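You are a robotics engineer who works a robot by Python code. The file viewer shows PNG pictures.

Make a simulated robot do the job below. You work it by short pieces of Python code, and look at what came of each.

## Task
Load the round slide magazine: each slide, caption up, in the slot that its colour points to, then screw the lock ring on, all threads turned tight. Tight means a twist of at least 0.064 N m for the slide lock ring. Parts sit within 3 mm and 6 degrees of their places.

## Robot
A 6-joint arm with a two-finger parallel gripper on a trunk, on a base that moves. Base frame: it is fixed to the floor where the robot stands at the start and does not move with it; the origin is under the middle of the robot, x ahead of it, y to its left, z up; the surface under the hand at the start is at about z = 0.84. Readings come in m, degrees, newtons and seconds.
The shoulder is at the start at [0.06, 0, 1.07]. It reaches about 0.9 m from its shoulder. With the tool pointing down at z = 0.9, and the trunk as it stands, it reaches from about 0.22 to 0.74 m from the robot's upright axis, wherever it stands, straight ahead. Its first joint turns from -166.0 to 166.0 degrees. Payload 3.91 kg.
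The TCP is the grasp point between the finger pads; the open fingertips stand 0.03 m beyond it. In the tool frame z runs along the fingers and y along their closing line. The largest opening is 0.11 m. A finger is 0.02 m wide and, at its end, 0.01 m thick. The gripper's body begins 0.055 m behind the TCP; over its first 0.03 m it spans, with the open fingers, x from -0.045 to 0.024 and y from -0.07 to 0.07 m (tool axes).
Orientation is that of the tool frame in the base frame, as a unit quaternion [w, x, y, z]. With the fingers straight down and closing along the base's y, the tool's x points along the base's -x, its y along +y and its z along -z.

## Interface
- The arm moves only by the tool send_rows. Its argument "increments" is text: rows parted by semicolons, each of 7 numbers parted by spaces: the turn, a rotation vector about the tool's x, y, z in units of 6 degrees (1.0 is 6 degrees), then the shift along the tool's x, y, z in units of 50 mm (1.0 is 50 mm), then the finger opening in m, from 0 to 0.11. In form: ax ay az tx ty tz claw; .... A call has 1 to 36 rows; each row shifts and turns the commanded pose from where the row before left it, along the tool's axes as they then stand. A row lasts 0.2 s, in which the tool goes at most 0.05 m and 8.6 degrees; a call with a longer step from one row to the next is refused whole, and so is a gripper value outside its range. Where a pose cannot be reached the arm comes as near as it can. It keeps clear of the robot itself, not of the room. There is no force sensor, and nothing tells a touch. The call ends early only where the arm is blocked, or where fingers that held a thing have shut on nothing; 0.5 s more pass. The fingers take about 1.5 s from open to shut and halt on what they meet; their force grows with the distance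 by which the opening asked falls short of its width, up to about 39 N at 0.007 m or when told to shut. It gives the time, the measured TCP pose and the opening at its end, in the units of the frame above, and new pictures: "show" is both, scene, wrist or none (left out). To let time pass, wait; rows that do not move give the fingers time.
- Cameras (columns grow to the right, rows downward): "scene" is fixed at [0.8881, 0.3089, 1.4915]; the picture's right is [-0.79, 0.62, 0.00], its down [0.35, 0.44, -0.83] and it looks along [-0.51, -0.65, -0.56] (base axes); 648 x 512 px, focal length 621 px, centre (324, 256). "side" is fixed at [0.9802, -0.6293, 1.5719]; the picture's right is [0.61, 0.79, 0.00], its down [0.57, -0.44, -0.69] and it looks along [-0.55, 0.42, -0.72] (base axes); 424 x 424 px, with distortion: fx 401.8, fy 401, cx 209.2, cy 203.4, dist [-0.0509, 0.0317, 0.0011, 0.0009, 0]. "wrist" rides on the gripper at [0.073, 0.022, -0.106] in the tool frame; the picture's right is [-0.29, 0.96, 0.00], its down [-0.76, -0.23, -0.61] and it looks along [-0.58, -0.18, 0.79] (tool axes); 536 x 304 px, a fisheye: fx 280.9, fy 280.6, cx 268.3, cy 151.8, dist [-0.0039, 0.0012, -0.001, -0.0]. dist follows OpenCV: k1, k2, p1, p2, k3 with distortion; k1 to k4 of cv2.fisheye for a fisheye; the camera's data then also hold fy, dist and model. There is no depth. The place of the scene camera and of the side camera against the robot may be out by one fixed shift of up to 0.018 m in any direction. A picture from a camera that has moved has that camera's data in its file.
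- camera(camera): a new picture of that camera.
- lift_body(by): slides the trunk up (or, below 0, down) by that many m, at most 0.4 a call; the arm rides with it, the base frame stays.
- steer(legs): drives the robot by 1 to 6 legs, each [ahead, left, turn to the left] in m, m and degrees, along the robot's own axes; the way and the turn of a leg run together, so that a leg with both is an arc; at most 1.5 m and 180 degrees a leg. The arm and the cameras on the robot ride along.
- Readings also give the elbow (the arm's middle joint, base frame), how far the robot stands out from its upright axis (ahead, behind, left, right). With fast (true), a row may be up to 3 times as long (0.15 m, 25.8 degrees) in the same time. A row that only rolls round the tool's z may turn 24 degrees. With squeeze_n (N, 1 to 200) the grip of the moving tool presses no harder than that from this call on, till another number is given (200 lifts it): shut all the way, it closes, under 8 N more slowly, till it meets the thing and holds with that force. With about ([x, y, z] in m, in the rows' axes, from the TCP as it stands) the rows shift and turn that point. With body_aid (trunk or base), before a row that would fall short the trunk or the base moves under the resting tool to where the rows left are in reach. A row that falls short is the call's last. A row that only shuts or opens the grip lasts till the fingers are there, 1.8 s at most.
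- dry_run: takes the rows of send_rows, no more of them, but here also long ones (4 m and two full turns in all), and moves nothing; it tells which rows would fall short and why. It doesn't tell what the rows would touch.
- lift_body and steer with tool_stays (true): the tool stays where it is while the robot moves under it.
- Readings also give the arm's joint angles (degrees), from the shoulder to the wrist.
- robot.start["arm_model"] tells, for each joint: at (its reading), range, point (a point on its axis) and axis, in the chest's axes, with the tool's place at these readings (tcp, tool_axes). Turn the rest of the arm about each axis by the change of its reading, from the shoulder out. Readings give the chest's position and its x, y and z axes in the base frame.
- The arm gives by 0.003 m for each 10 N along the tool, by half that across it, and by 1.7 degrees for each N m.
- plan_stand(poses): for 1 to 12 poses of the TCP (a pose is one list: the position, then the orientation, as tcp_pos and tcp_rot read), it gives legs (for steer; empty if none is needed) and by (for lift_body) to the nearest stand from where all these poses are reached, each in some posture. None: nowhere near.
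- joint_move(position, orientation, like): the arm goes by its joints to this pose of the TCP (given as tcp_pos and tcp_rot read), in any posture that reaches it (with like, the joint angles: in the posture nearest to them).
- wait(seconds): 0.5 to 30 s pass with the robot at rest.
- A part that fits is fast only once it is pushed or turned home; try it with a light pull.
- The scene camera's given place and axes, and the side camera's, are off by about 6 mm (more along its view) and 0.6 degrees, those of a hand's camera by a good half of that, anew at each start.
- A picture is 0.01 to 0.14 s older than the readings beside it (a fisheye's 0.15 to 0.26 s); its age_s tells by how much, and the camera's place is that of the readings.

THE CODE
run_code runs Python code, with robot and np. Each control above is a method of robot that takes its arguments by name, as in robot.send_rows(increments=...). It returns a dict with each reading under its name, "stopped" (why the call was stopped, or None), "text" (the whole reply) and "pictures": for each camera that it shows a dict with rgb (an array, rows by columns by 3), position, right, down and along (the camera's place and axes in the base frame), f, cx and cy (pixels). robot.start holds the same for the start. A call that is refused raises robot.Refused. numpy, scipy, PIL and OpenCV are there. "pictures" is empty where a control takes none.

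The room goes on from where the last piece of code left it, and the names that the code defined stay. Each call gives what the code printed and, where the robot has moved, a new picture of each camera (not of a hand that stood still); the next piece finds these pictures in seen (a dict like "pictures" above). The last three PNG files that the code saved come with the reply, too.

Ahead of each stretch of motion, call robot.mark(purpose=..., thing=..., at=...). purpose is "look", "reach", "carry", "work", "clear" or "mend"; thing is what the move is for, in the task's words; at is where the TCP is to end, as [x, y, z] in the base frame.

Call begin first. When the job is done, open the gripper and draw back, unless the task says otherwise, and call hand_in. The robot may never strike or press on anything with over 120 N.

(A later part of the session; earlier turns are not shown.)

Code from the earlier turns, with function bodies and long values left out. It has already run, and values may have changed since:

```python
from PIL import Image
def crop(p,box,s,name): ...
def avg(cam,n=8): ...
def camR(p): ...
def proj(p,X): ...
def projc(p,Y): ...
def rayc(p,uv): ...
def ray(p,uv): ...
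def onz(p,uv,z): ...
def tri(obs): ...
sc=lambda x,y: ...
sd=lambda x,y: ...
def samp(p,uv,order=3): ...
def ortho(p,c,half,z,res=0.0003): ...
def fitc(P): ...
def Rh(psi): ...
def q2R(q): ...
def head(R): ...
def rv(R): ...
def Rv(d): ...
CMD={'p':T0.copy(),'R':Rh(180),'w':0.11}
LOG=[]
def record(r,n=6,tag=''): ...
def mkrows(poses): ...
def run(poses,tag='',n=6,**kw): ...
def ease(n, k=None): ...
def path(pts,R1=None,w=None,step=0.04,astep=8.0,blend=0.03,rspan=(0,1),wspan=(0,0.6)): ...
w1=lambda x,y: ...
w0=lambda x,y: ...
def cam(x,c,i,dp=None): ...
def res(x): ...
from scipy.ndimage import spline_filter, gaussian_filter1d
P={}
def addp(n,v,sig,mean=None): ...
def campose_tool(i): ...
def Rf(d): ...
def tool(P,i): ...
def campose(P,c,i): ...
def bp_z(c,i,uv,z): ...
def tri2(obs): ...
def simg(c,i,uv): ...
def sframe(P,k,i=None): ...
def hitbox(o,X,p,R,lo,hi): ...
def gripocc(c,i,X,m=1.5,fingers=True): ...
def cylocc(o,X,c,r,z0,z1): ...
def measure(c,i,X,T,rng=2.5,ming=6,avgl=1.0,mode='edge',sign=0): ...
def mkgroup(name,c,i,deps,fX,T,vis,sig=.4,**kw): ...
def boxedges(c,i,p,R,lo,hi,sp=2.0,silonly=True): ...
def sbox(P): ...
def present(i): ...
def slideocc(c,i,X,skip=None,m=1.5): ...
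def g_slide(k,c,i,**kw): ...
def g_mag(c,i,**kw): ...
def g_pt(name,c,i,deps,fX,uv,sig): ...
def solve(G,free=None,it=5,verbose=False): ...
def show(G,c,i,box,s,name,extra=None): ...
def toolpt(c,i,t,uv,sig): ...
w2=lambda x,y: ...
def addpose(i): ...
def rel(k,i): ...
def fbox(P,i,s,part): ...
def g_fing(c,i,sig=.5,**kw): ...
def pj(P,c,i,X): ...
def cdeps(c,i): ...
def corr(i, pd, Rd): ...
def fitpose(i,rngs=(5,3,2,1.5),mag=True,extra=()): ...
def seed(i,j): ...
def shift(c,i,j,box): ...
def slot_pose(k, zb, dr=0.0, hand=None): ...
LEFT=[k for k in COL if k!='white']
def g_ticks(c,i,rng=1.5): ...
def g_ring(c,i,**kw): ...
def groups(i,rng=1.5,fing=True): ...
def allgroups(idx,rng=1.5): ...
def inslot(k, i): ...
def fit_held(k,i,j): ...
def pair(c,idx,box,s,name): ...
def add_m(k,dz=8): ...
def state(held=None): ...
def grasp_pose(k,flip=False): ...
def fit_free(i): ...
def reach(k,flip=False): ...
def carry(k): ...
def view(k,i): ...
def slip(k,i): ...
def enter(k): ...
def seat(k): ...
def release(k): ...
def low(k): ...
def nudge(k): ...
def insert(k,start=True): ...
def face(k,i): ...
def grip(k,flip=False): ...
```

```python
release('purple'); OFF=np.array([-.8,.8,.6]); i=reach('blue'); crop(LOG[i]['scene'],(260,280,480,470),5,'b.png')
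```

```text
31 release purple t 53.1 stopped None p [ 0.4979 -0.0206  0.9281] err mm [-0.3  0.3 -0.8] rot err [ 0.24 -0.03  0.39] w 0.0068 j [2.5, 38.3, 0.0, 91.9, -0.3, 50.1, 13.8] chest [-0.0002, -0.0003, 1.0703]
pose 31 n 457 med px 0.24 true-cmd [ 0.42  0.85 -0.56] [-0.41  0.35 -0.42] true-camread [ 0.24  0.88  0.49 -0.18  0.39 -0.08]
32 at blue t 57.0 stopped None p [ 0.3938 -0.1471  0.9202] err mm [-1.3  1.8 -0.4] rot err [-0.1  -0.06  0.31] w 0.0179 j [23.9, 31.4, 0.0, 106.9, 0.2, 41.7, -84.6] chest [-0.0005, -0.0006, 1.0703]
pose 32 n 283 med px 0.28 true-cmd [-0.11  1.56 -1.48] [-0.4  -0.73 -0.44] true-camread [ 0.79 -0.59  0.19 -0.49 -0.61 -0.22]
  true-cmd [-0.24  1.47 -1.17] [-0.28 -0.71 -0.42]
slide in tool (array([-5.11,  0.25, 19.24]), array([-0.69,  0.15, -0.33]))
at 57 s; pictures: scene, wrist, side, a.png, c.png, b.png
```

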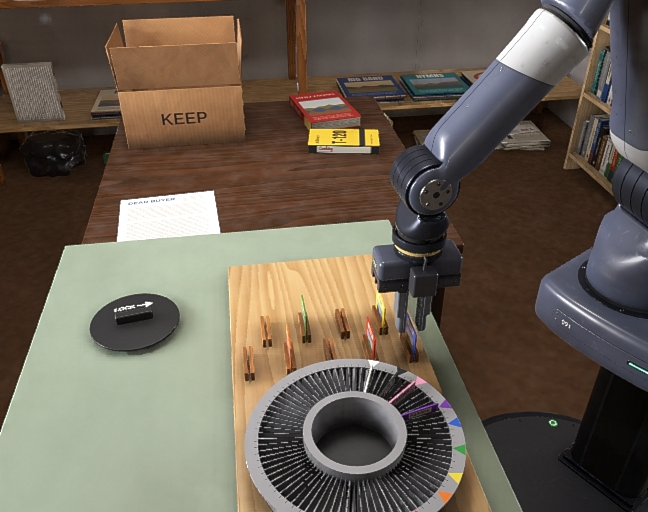

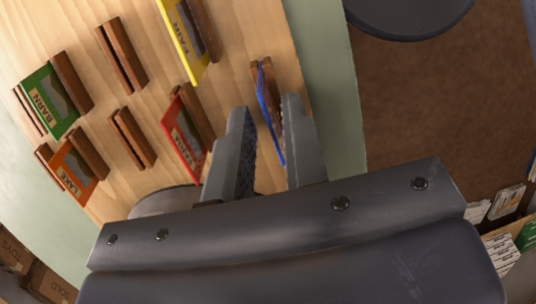

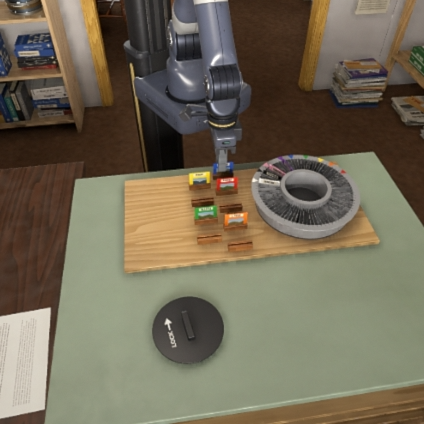

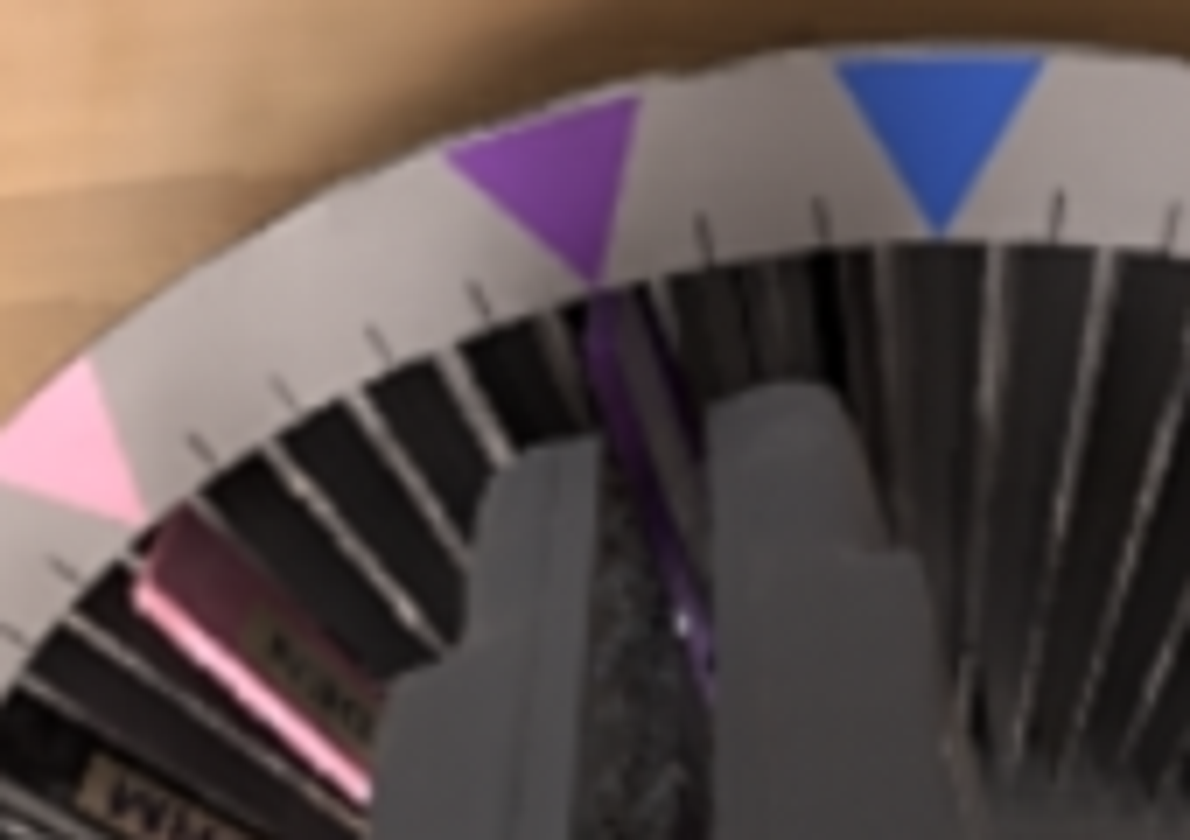

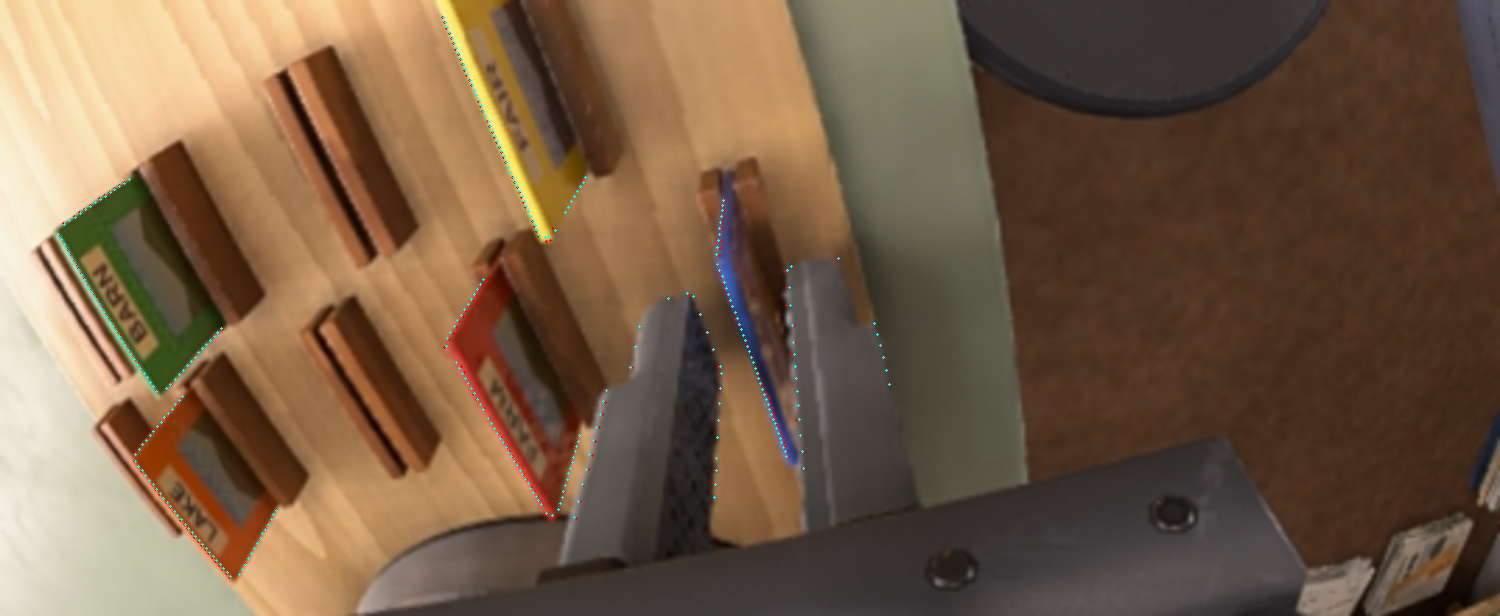

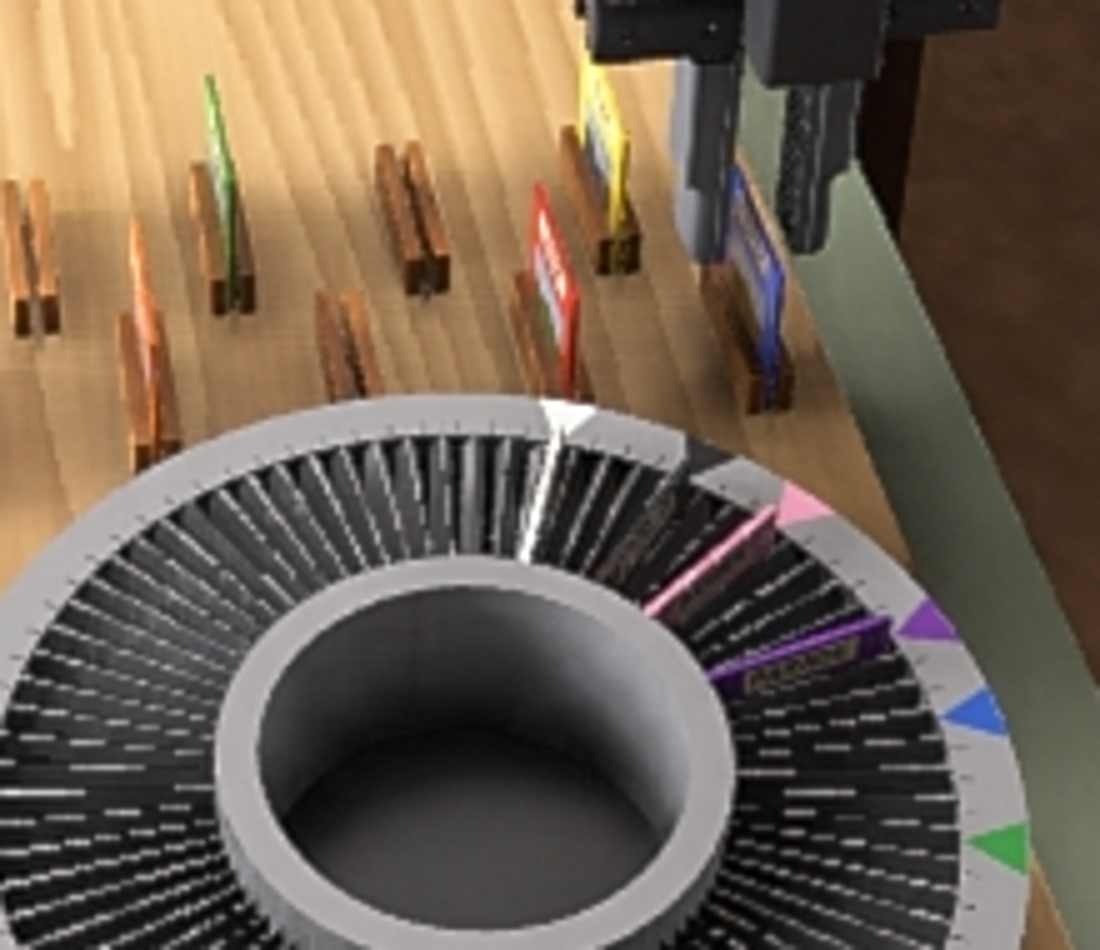

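```python
OFF=np.array([-.1,.3,.7]); grip('blue'); carry('blue')
```

```text
33 grip blue t 59.1 stopped None p [ 0.3942 -0.1469  0.9201] err mm [-0.9  2.  -0.5] rot err [-0.16  0.04  0.31] w 0.0016 j [23.8, 31.4, 0.0, 106.9, 0.0, 41.7, -84.3] chest [-0.0006, -0.0007, 1.0703]
pose 33 n 251 med px 0.26 true-cmd [ 0.34  1.   -0.13] [ 0.25  0.56 -0.19] true-camread [ 0.9  -1.27  1.81  0.23  0.58  0.07]
in hand [-5.16  0.53 20.56] [ 0.69  0.04 -0.25]
34 hover blue t 63.0 stopped None p [0.5033 0.0016 0.9827] err mm [-2.   2.7 -1.1] rot err [-0.04 -0.   -0.02] w 0.0016 j [0.0, 33.3, 0.0, 88.6, 0.0, 58.2, 29.2] chest [-0.0003, -0.0002, 1.0703]
pose 34 n 487 med px 0.14 true-cmd [ 0.1   1.13 -1.02] [ 0.07  0.1  -0.14] true-camread [ 0.24 -0.15  0.49 -0.01  0.13 -0.16]
  true-cmd [ 0.04  1.16 -1.1 ] [ 0.03  0.06 -0.13]
blue 34 bottom centre (rad,side,up) [ 1.44  0.87 14.57] rot [-0.04  0.2   0.05] hand [-5.22 -0.37 20.19 -0.19  0.16 -0.07]
at 63 s; pictures: scene, wrist, side, c.png, a.png, b.png
```

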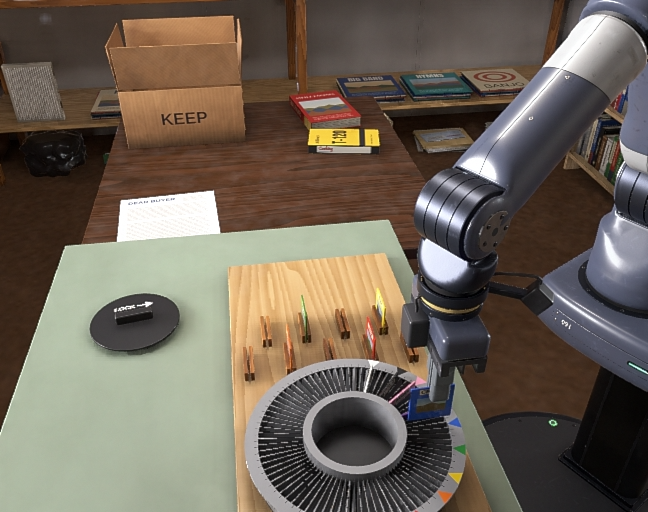

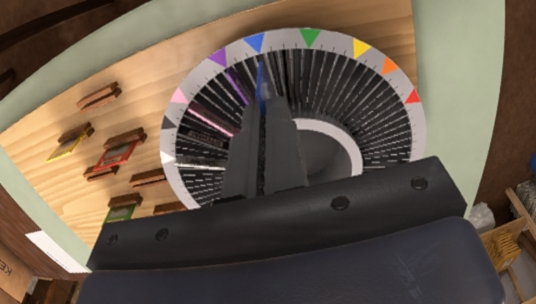

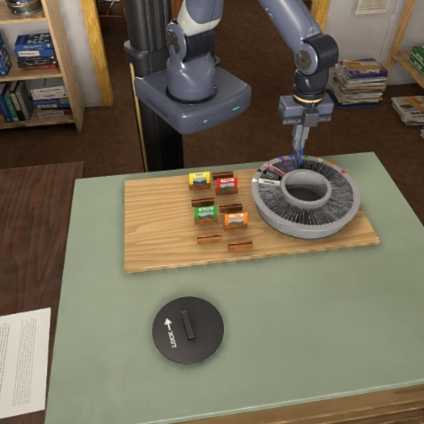

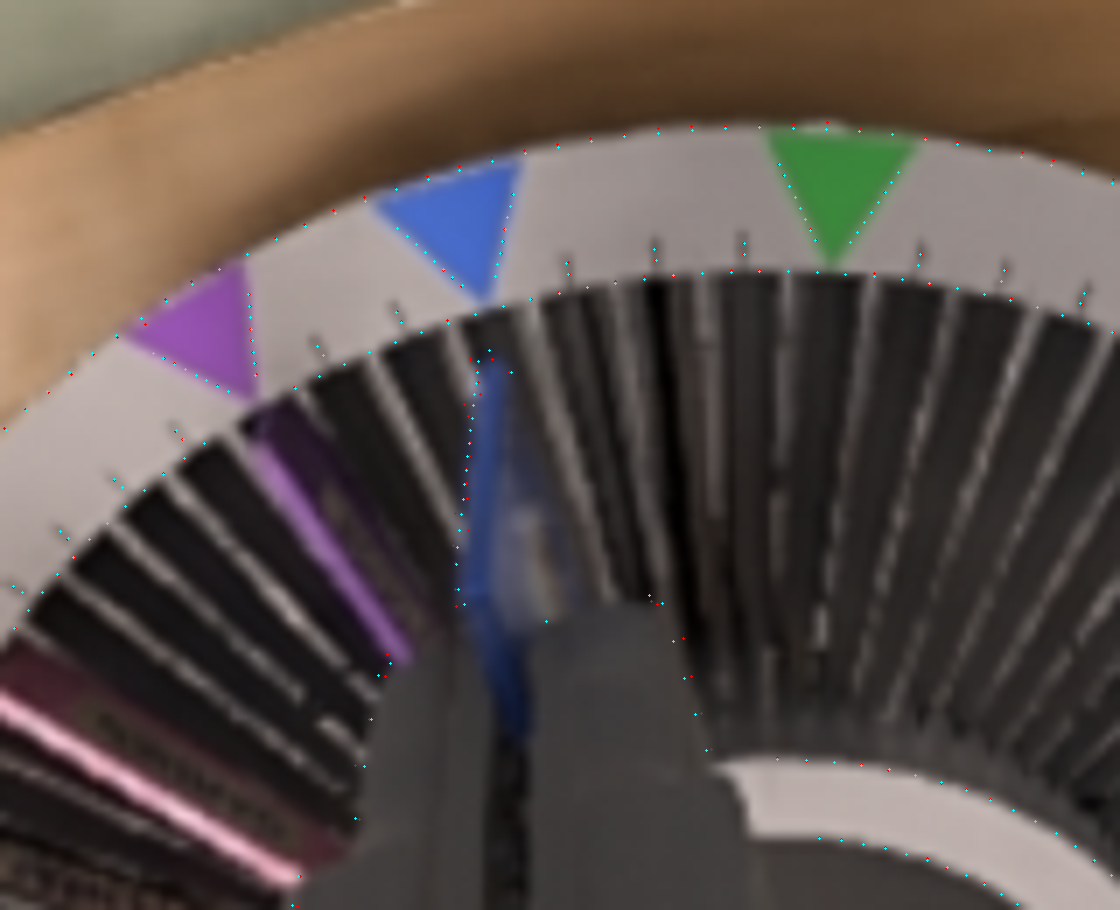

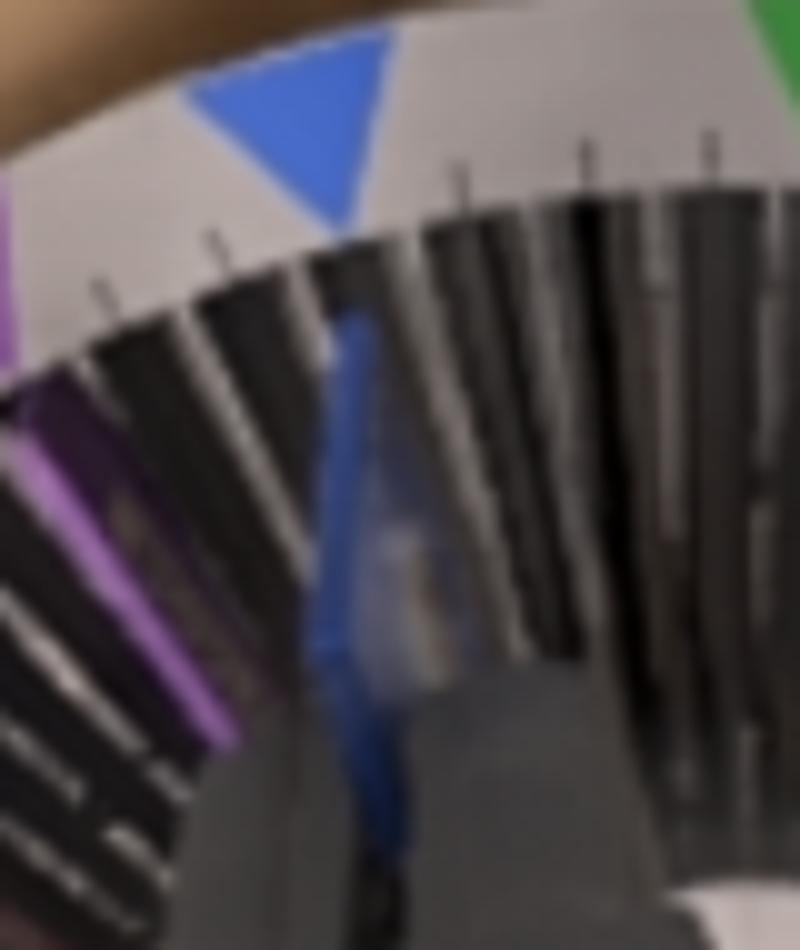

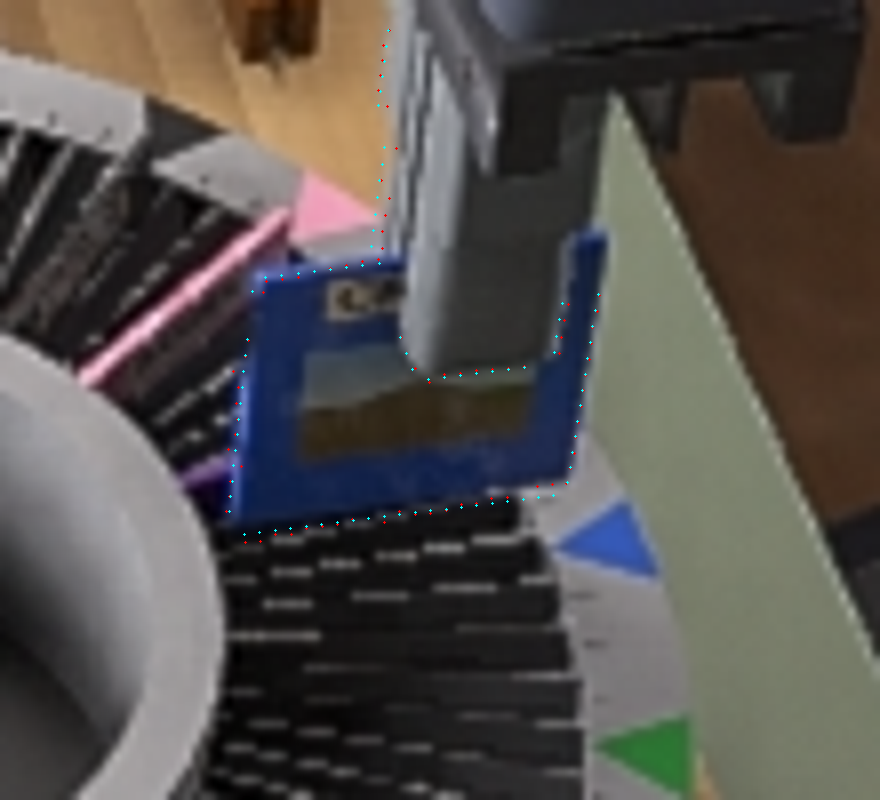

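```python
_measure=measure
def measure(c,i,X,T,chroma=False,**kw):
    if not chroma: return _measure(c,i,X,T,**kw)
    rng=kw.get('rng',1.5)+.7
    uv=pj(P,c,i,X); t=pj(P,c,i,X+T*.05)-uv; t/=np.linalg.norm(t,axis=1,keepdims=True); n=np.c_[-t[:,1],t[:,0]]
    s=np.arange(-rng-2,rng+2.001,.1); tt=np.linspace(-1.5,1.5,5)
    pr=simg(c,i,uv[:,None,None]+n[:,None,None]*s[None,:,None,None]+t[:,None,None]*tt[None,None,:,None]).mean(2)
    G=gaussian_filter1d(pr,7,axis=1,order=1)*10; Y=G@[.299,.587,.114]; g=np.linalg.norm(G-Y[...,None],axis=-1)*(abs(s)<=rng)
    w=np.maximum(g-.5*g.max(1,keepdims=True),0); off=(w*s).sum(1)/np.maximum(w.sum(1),1e-9); g1=g.max(1)
    ok2,m2,n2,g2=_measure(c,i,X,T,**kw); o2=((m2-uv)*n).sum(1); use=ok2&(abs(o2-off)<.6)
    return g1>4,uv+n*np.where(use,o2,off)[:,None],n,np.where(use,g2,g1)
_g_slide=g_slide
def g_slide(k,c,i,**kw):
    if k[0] in 'hm' and k[2:] not in('white','black'): kw['chroma']=True
    return _g_slide(k,c,i,**kw)
P['sd'][1]=50.
for k,i in [('purple',28),('pink',20),('blue',34)]:
    for _ in range(2): 
        G=groups(i); solve(G,['T%d'%i,'W%d'%i,'h_'+k],it=4)
    LOG[i]['G']=G; inslot(k,i)
view('blue',34)
```

```text
purple 28 bottom centre (rad,side,up) [0.48 0.1  4.46] rot [ 0.29  0.39 -0.13] hand [-5.5  -0.4  19.79 -0.13 -0.1  -0.04]
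pink 20 bottom centre (rad,side,up) [1.15 0.09 2.68] rot [ 0.01 -0.22 -0.09] hand [-5.97 -0.45 18.75 -0.18  0.55 -0.03]
blue 34 bottom centre (rad,side,up) [ 1.23  0.85 16.56] rot [0.1  0.11 0.16] hand [-5.37 -0.28 18.47 -0.05  0.08  0.03]
at 63 s; pictures: c.png, a.png, b.png
```

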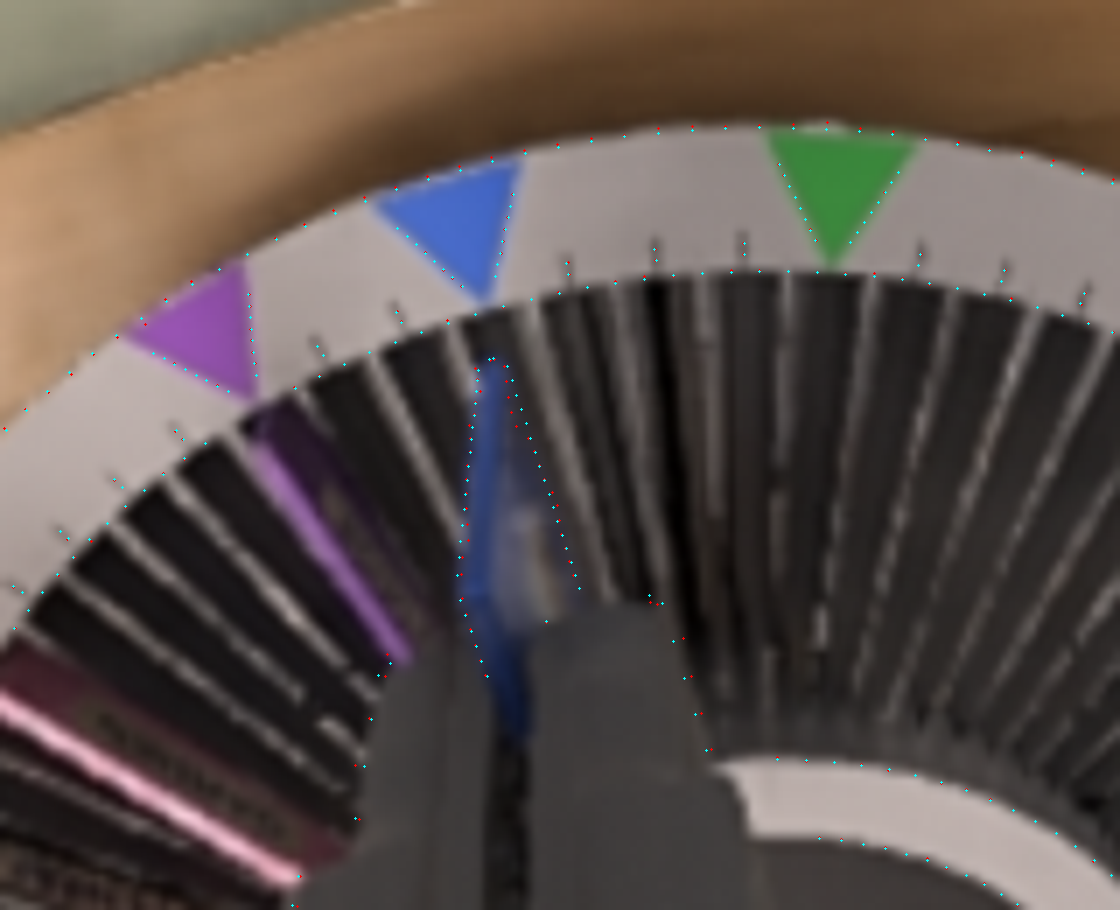

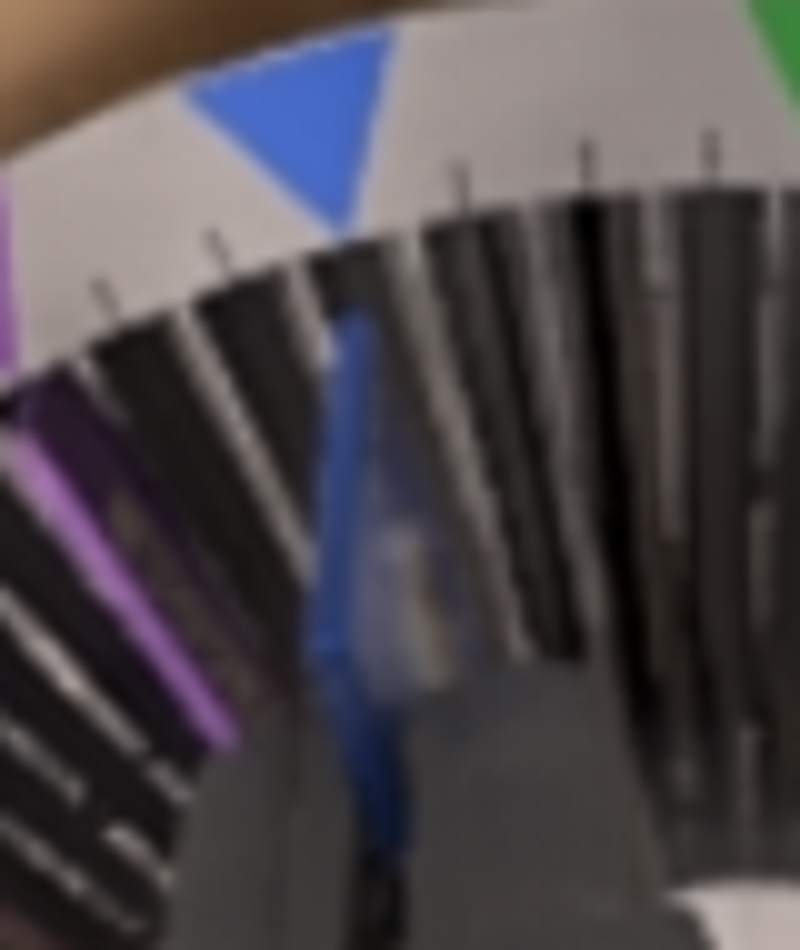

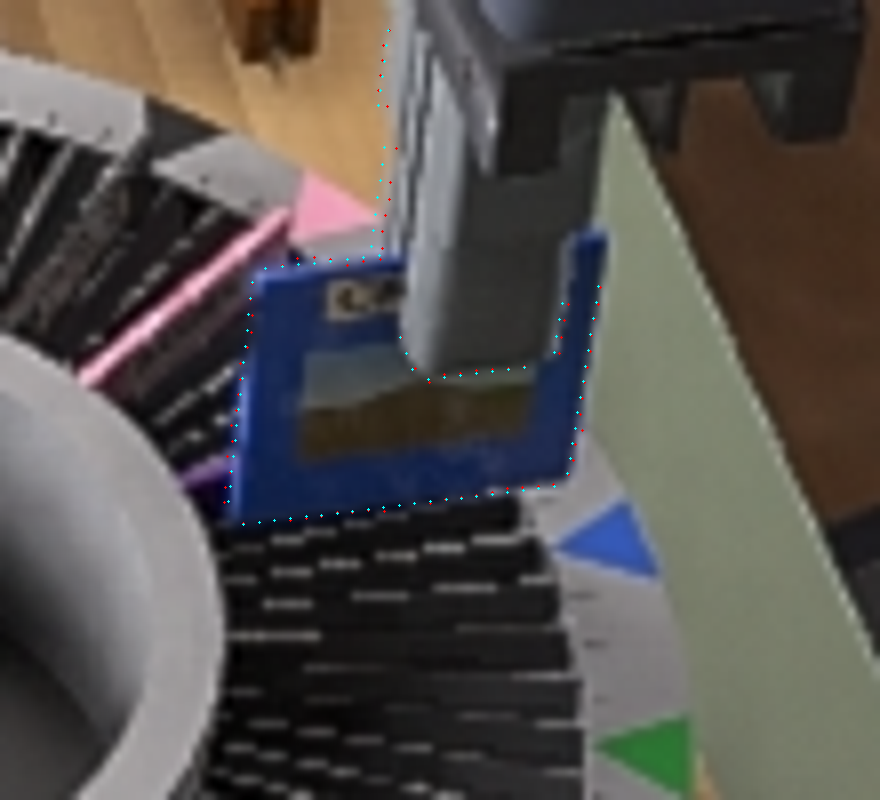

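```python
print(insert('blue'))
```

```text
blue 34 bottom centre (rad,side,up) [ 1.23  0.85 16.56] rot [0.1  0.11 0.16] hand [-5.37 -0.28 18.47 -0.05  0.08  0.03]
35 low blue t 64.4 stopped None p [ 0.5062 -0.0009  0.9674] err mm [ 0.4  1.2 -2.4] rot err [-0.04 -0.   -0.02] w 0.0016 j [0.2, 34.8, 0.0, 89.0, 0.0, 56.3, 29.0] chest [-0.0003, -0.0002, 1.0703]
pose 35 n 452 med px 0.17 true-cmd [ 0.49  1.16 -1.48] [ 0.09  0.16 -0.05] true-camread [ 0.02 -0.24  1.61 -0.04  0.19 -0.06]
  true-cmd [ 0.5   1.11 -1.55] [ 0.1   0.18 -0.02]
blue 35 bottom centre (rad,side,up) [-0.2   0.27  2.2 ] rot [0.18 0.34 0.04] hand [-5.67 -0.29 18.31  0.03  0.17  0.02]
blue 35 bottom centre (rad,side,up) [-0.2   0.27  2.2 ] rot [0.18 0.34 0.04] hand [-5.67 -0.29 18.31  0.03  0.17  0.02]
36 enter blue t 65.8 stopped None p [ 0.5052 -0.0016  0.9597] err mm [-0.2  0.7 -0.9] rot err [-0.15  0.03 -0.02] w 0.0016 j [0.3, 35.7, 0.0, 89.5, 0.1, 54.9, 28.9] chest [-0.0002, -0.0002, 1.0703]
pose 36 n 434 med px 0.16 true-cmd [ 0.19  0.39 -1.68] [ 0.13  0.18 -0.07] true-camread [-0.41  0.58  0.02 -0.04  0.13 -0.11]
blue 36 bottom centre (rad,side,up) [-0.01 -0.75 -7.13] rot [0.15 0.36 0.09] hand [-5.67 -0.29 18.31  0.03  0.17  0.02]
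  slip [-0.28 -0.    0.24  0.08  0.08  0.09]
blue 36 bottom centre (rad,side,up) [-0.01 -0.75 -7.13] rot [0.15 0.36 0.09] hand [-5.67 -0.29 18.31  0.03  0.17  0.02]
37 seat blue t 67.3 stopped None p [ 0.5049 -0.0003  0.9294] err mm [-0.8  1.5  0.5] rot err [-0.15  0.03 -0.02] w 0.0016 j [0.2, 38.9, 0.0, 90.9, 0.1, 50.3, 29.0] chest [-0.0002, -0.0002, 1.0703]
pose 37 n 380 med px 0.15 true-cmd [-0.17 -0.07  1.84] [ 0.09  0.13 -0.12] true-camread [ 0.34 -0.36  3.16 -0.07  0.18 -0.22]
blue 37 bottom centre (rad,side,up) [  0.01  -0.81 -35.28] rot [0.16 0.3  0.14] hand [-5.67 -0.29 18.31  0.03  0.17  0.02]
  slip [-0.14  0.04  0.63 -0.02  0.1  -0.  ]
True
at 67 s; pictures: scene, wrist, side, c.png, a.png, b.png
```

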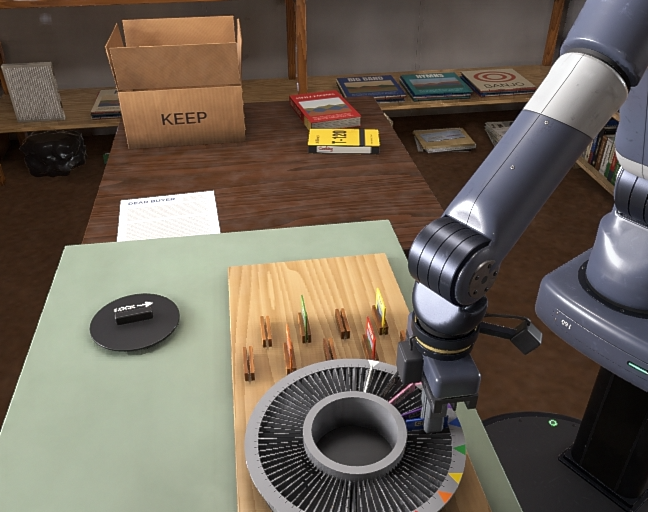

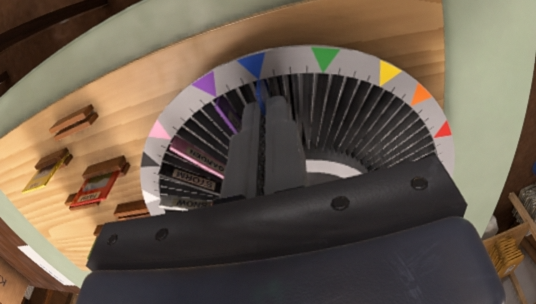

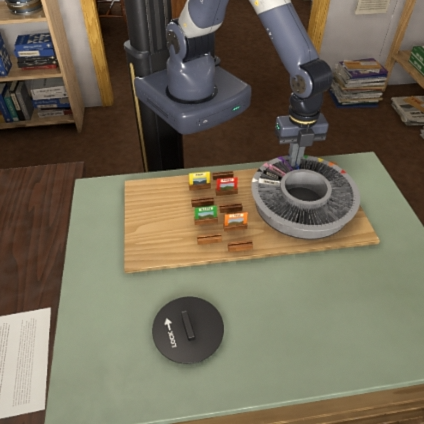

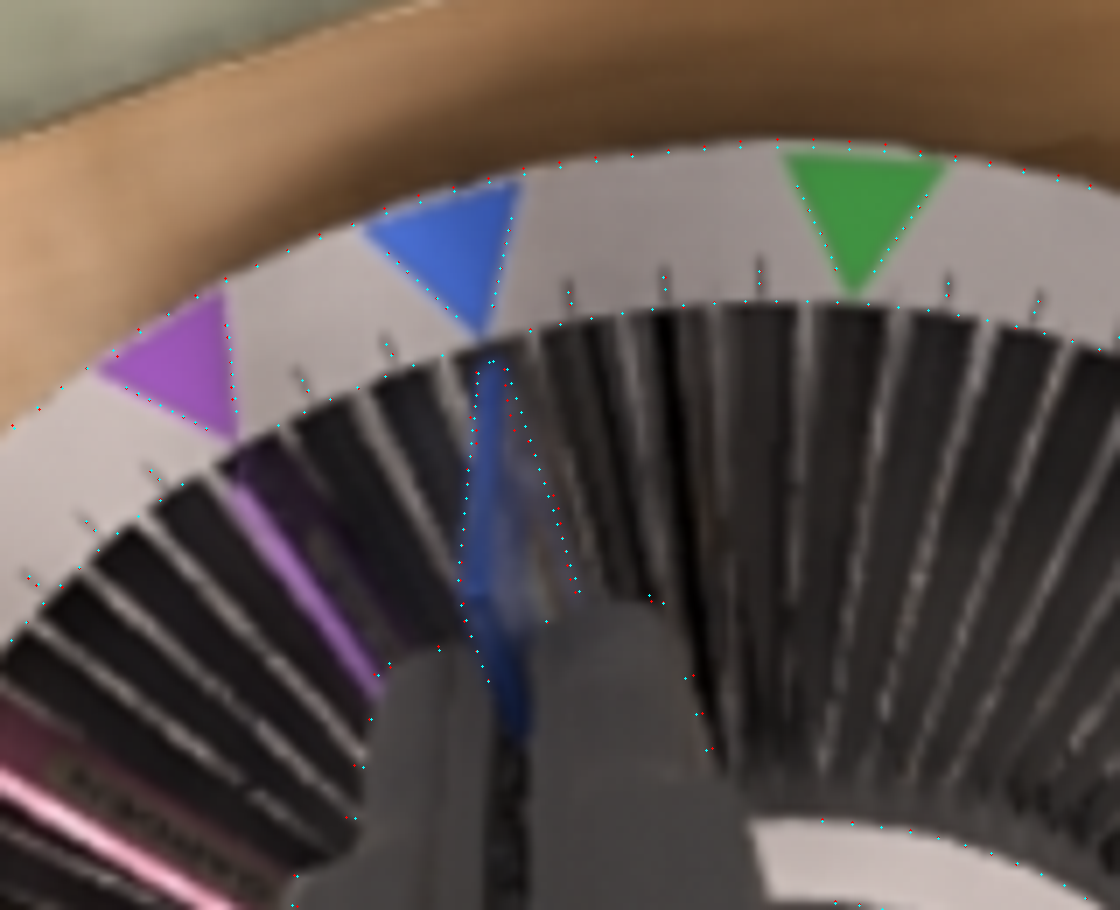

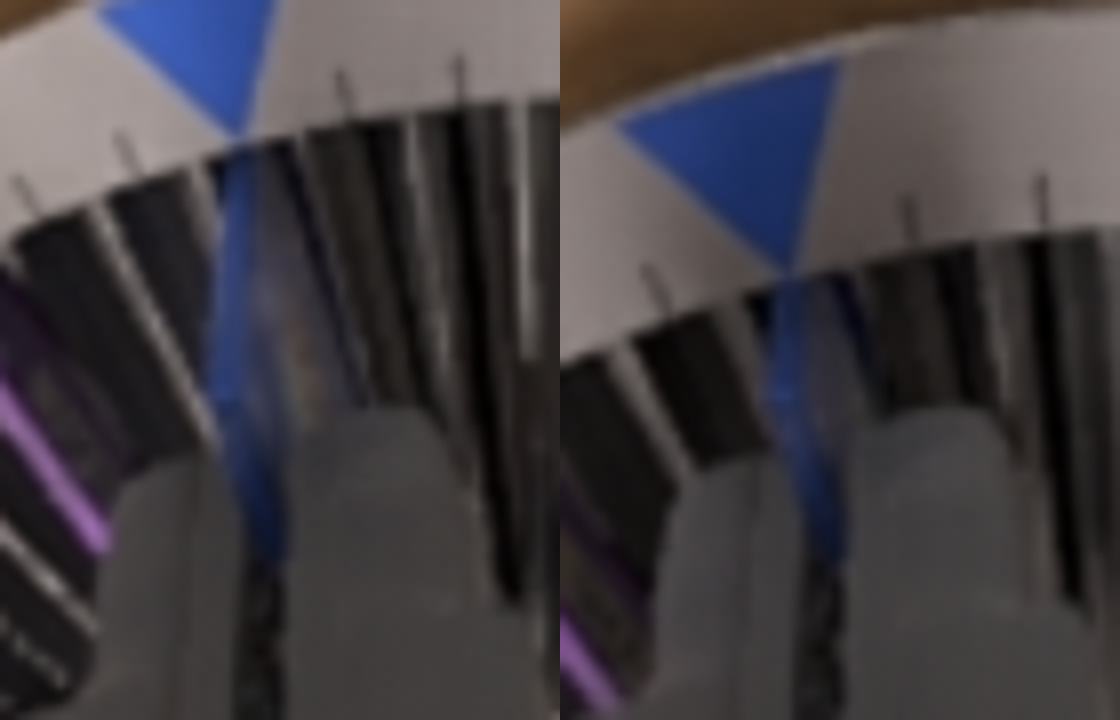

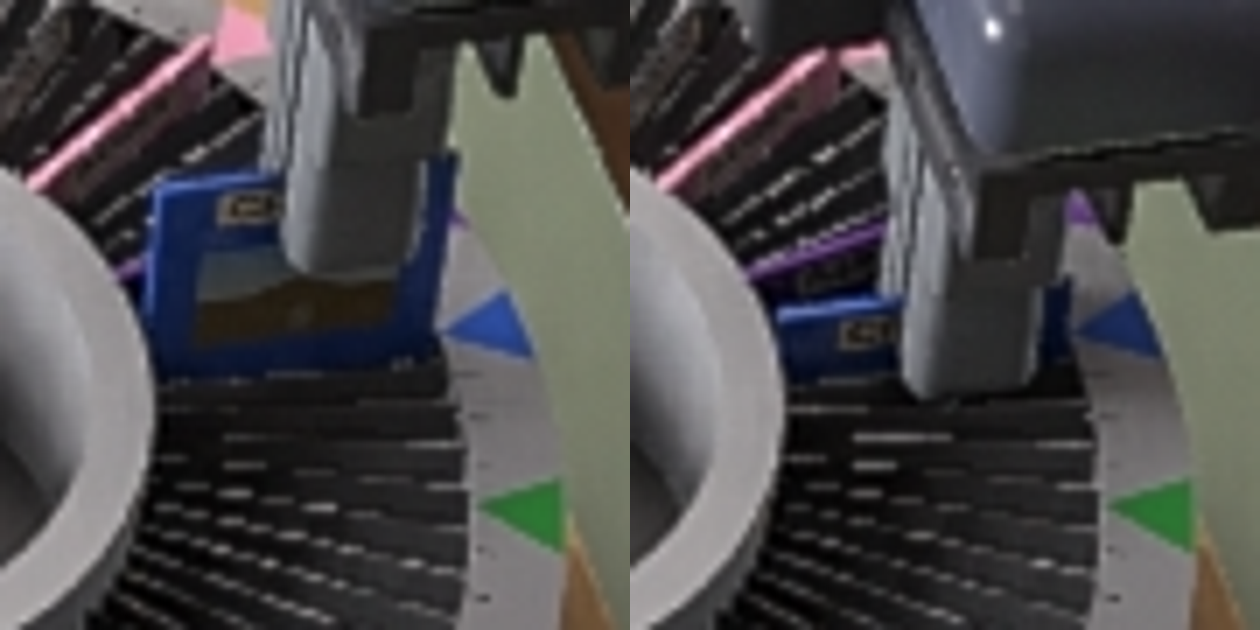

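```python
release('blue'); OFF=np.array([-.7,.9,.2]); GRIP=np.array([-6.,-.2,21.5]); i=reach('green',True); crop(LOG[i]['scene'],(260,280,480,470),5,'b.png')
```

```text
38 release blue t 67.8 stopped None p [ 0.5046 -0.0018  0.9286] err mm [-1.1 -0.  -0.3] rot err [-0.04 -0.   -0.02] w 0.0069 j [0.3, 39.0, 0.0, 90.8, 0.1, 50.3, 28.9] chest [-0.0002, -0.0002, 1.0703]
pose 38 n 321 med px 0.22 true-cmd [-0.65 -0.18 -0.77] [ 0.15  0.1  -0.13] true-camread [ 0.41 -0.11  1.59  0.03  0.07 -0.13]
39 at green t 72.1 stopped None p [ 0.4964 -0.2642  0.9221] err mm [-0.2  0.5  0.6] rot err [ 0.26  0.02 -0.04] w 0.0166 j [31.3, 47.4, 0.0, 76.5, 0.1, 56.3, 87.9] chest [0.0011, 0.0002, 1.069]
pose 39 n 214 med px 0.26 true-cmd [-0.29  0.44 -0.42] [ 0.66 -0.2   0.1 ] true-camread [-0.46  1.83  1.3   0.52 -0.48  0.03]
  true-cmd [-0.36  0.46  0.  ] [ 0.43 -0.28  0.08]
slide in tool (array([-5.97, -0.74, 21.25]), array([   0.94,   -0.01, -179.81]))
at 72 s; pictures: scene, wrist, side, a.png, c.png, b.png
```

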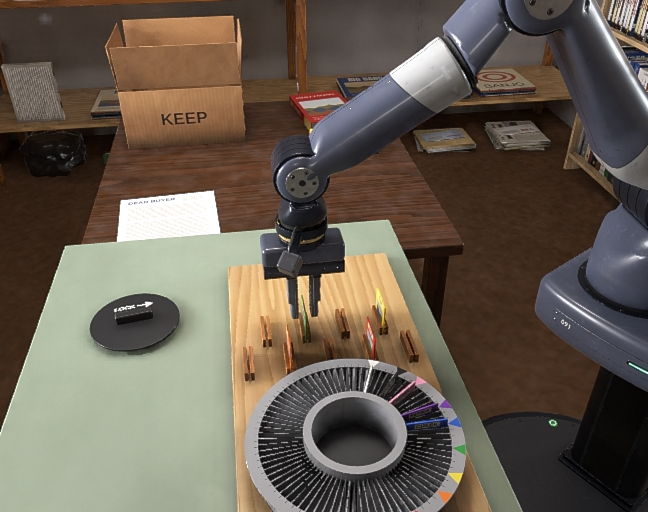

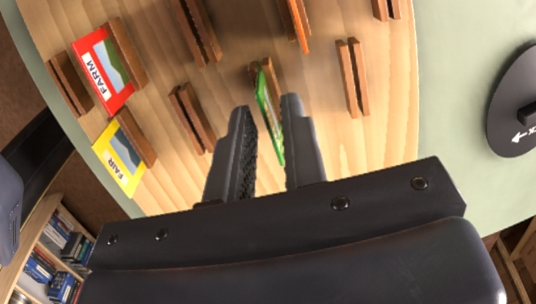

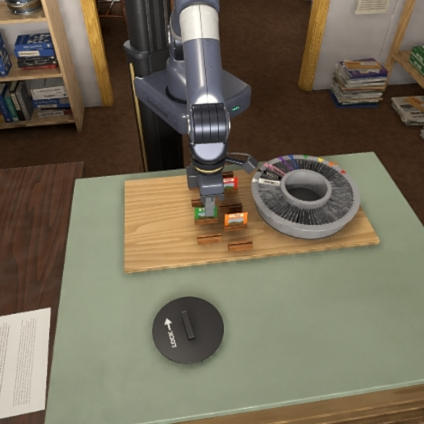

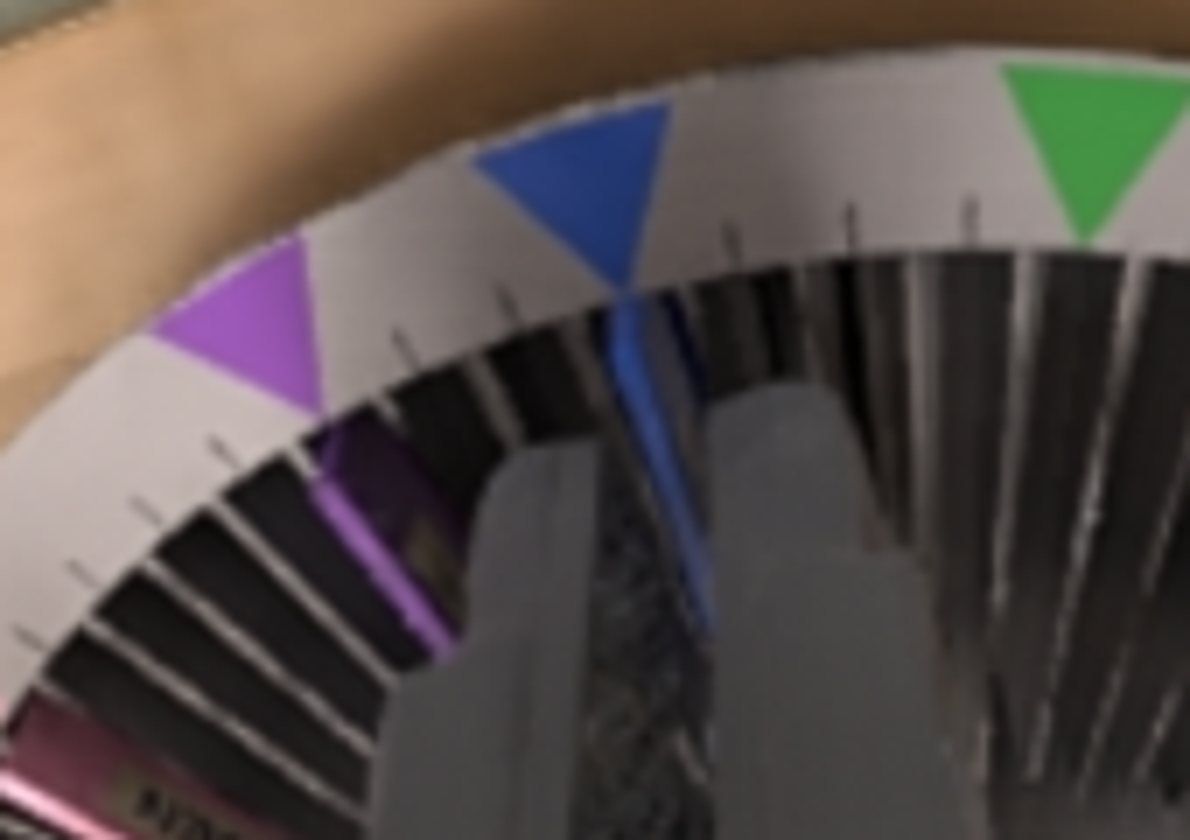

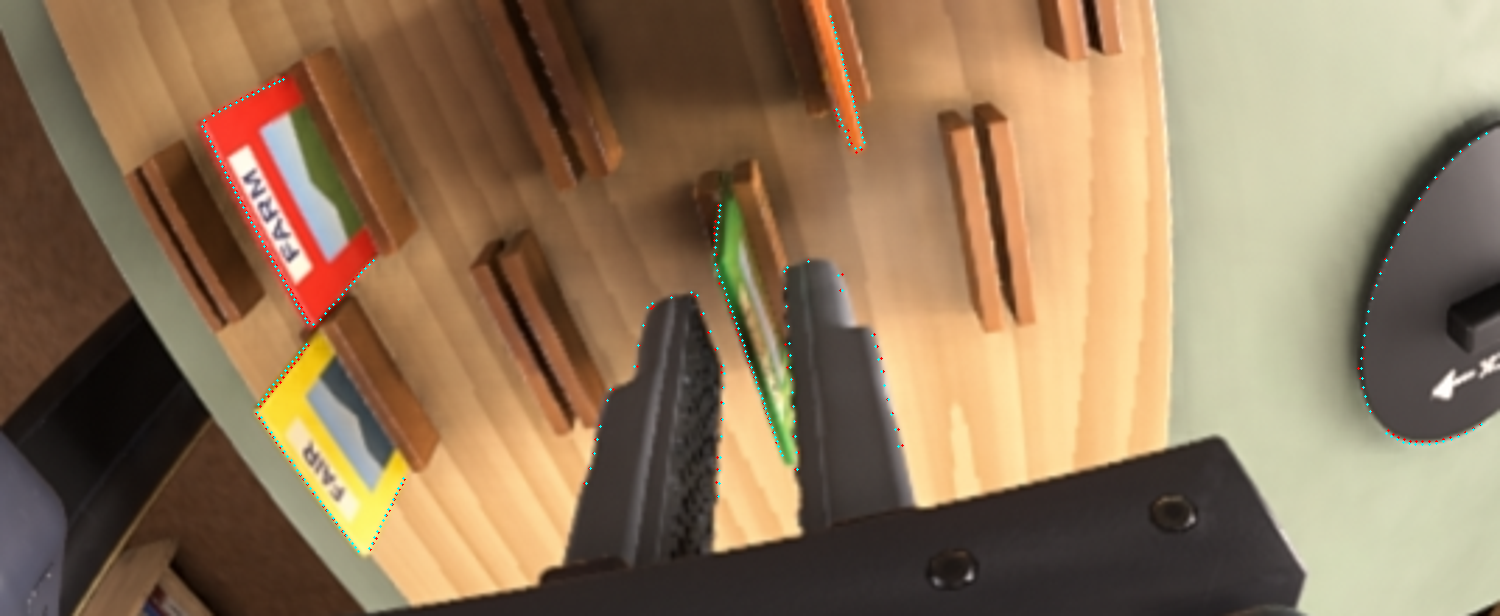

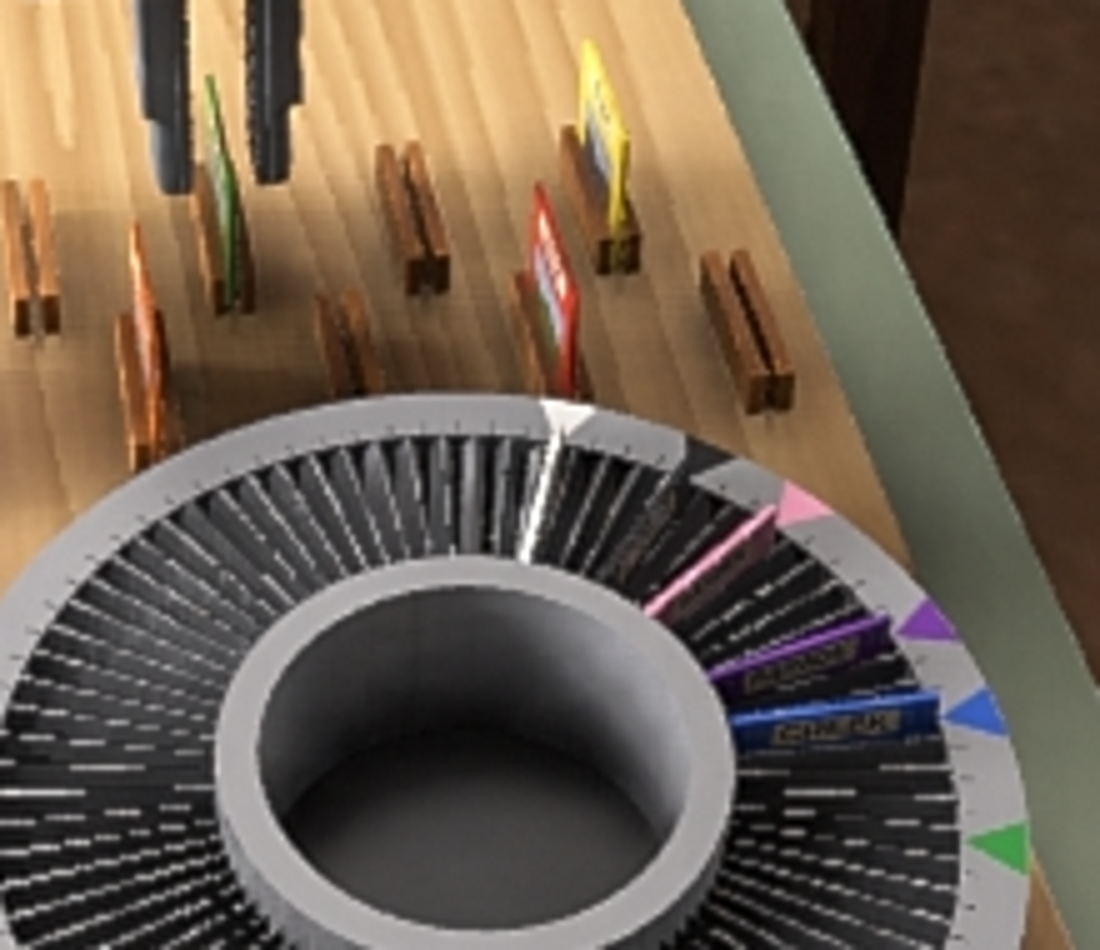

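```python
OFF=np.array([0,.5,-.3]); grip('green',True); carry('green')
```

```text
40 grip green t 73.3 stopped None p [ 0.4964 -0.264   0.9224] err mm [0.3 0.5 0.9] rot err [ 0.16 -0.04 -0.04] w 0.0011 j [31.2, 47.3, 0.0, 76.7, 0.0, 56.1, 88.1] chest [0.0011, 0.0002, 1.069]
pose 40 n 172 med px 0.38 true-cmd [-0.49  1.12  0.39] [ 0.19 -0.21 -0.  ] true-camread [-0.72  2.45  2.08  0.26 -0.33 -0.09]
in hand [-6.62  0.13 21.96] [-0.21  0.24  0.06]
41 hover green t 77.0 stopped None p [0.5218 0.0244 0.9855] err mm [-0.2  2.1 -0.4] rot err [0.06 0.08 0.23] w 0.0017 j [-3.0, 35.2, 0.0, 84.6, -0.2, 60.3, 50.6] chest [0.0006, 0.0011, 1.0705]
pose 41 n 471 med px 0.16 true-cmd [-0.1   0.63  4.16] [-0.12  0.16 -0.27] true-camread [-1.64 -0.65  4.61 -0.16 -0.06 -0.12]
  true-cmd [0.06 0.73 3.93] [-0.21  0.22 -0.27]
green 41 bottom centre (rad,side,up) [ 0.86 -0.27 20.46] rot [0.32 0.01 0.16] hand [-6.9  -0.45 21.73 -0.13  0.18 -0.11]
at 77 s; pictures: scene, wrist, side, c.png, a.png, b.png
```

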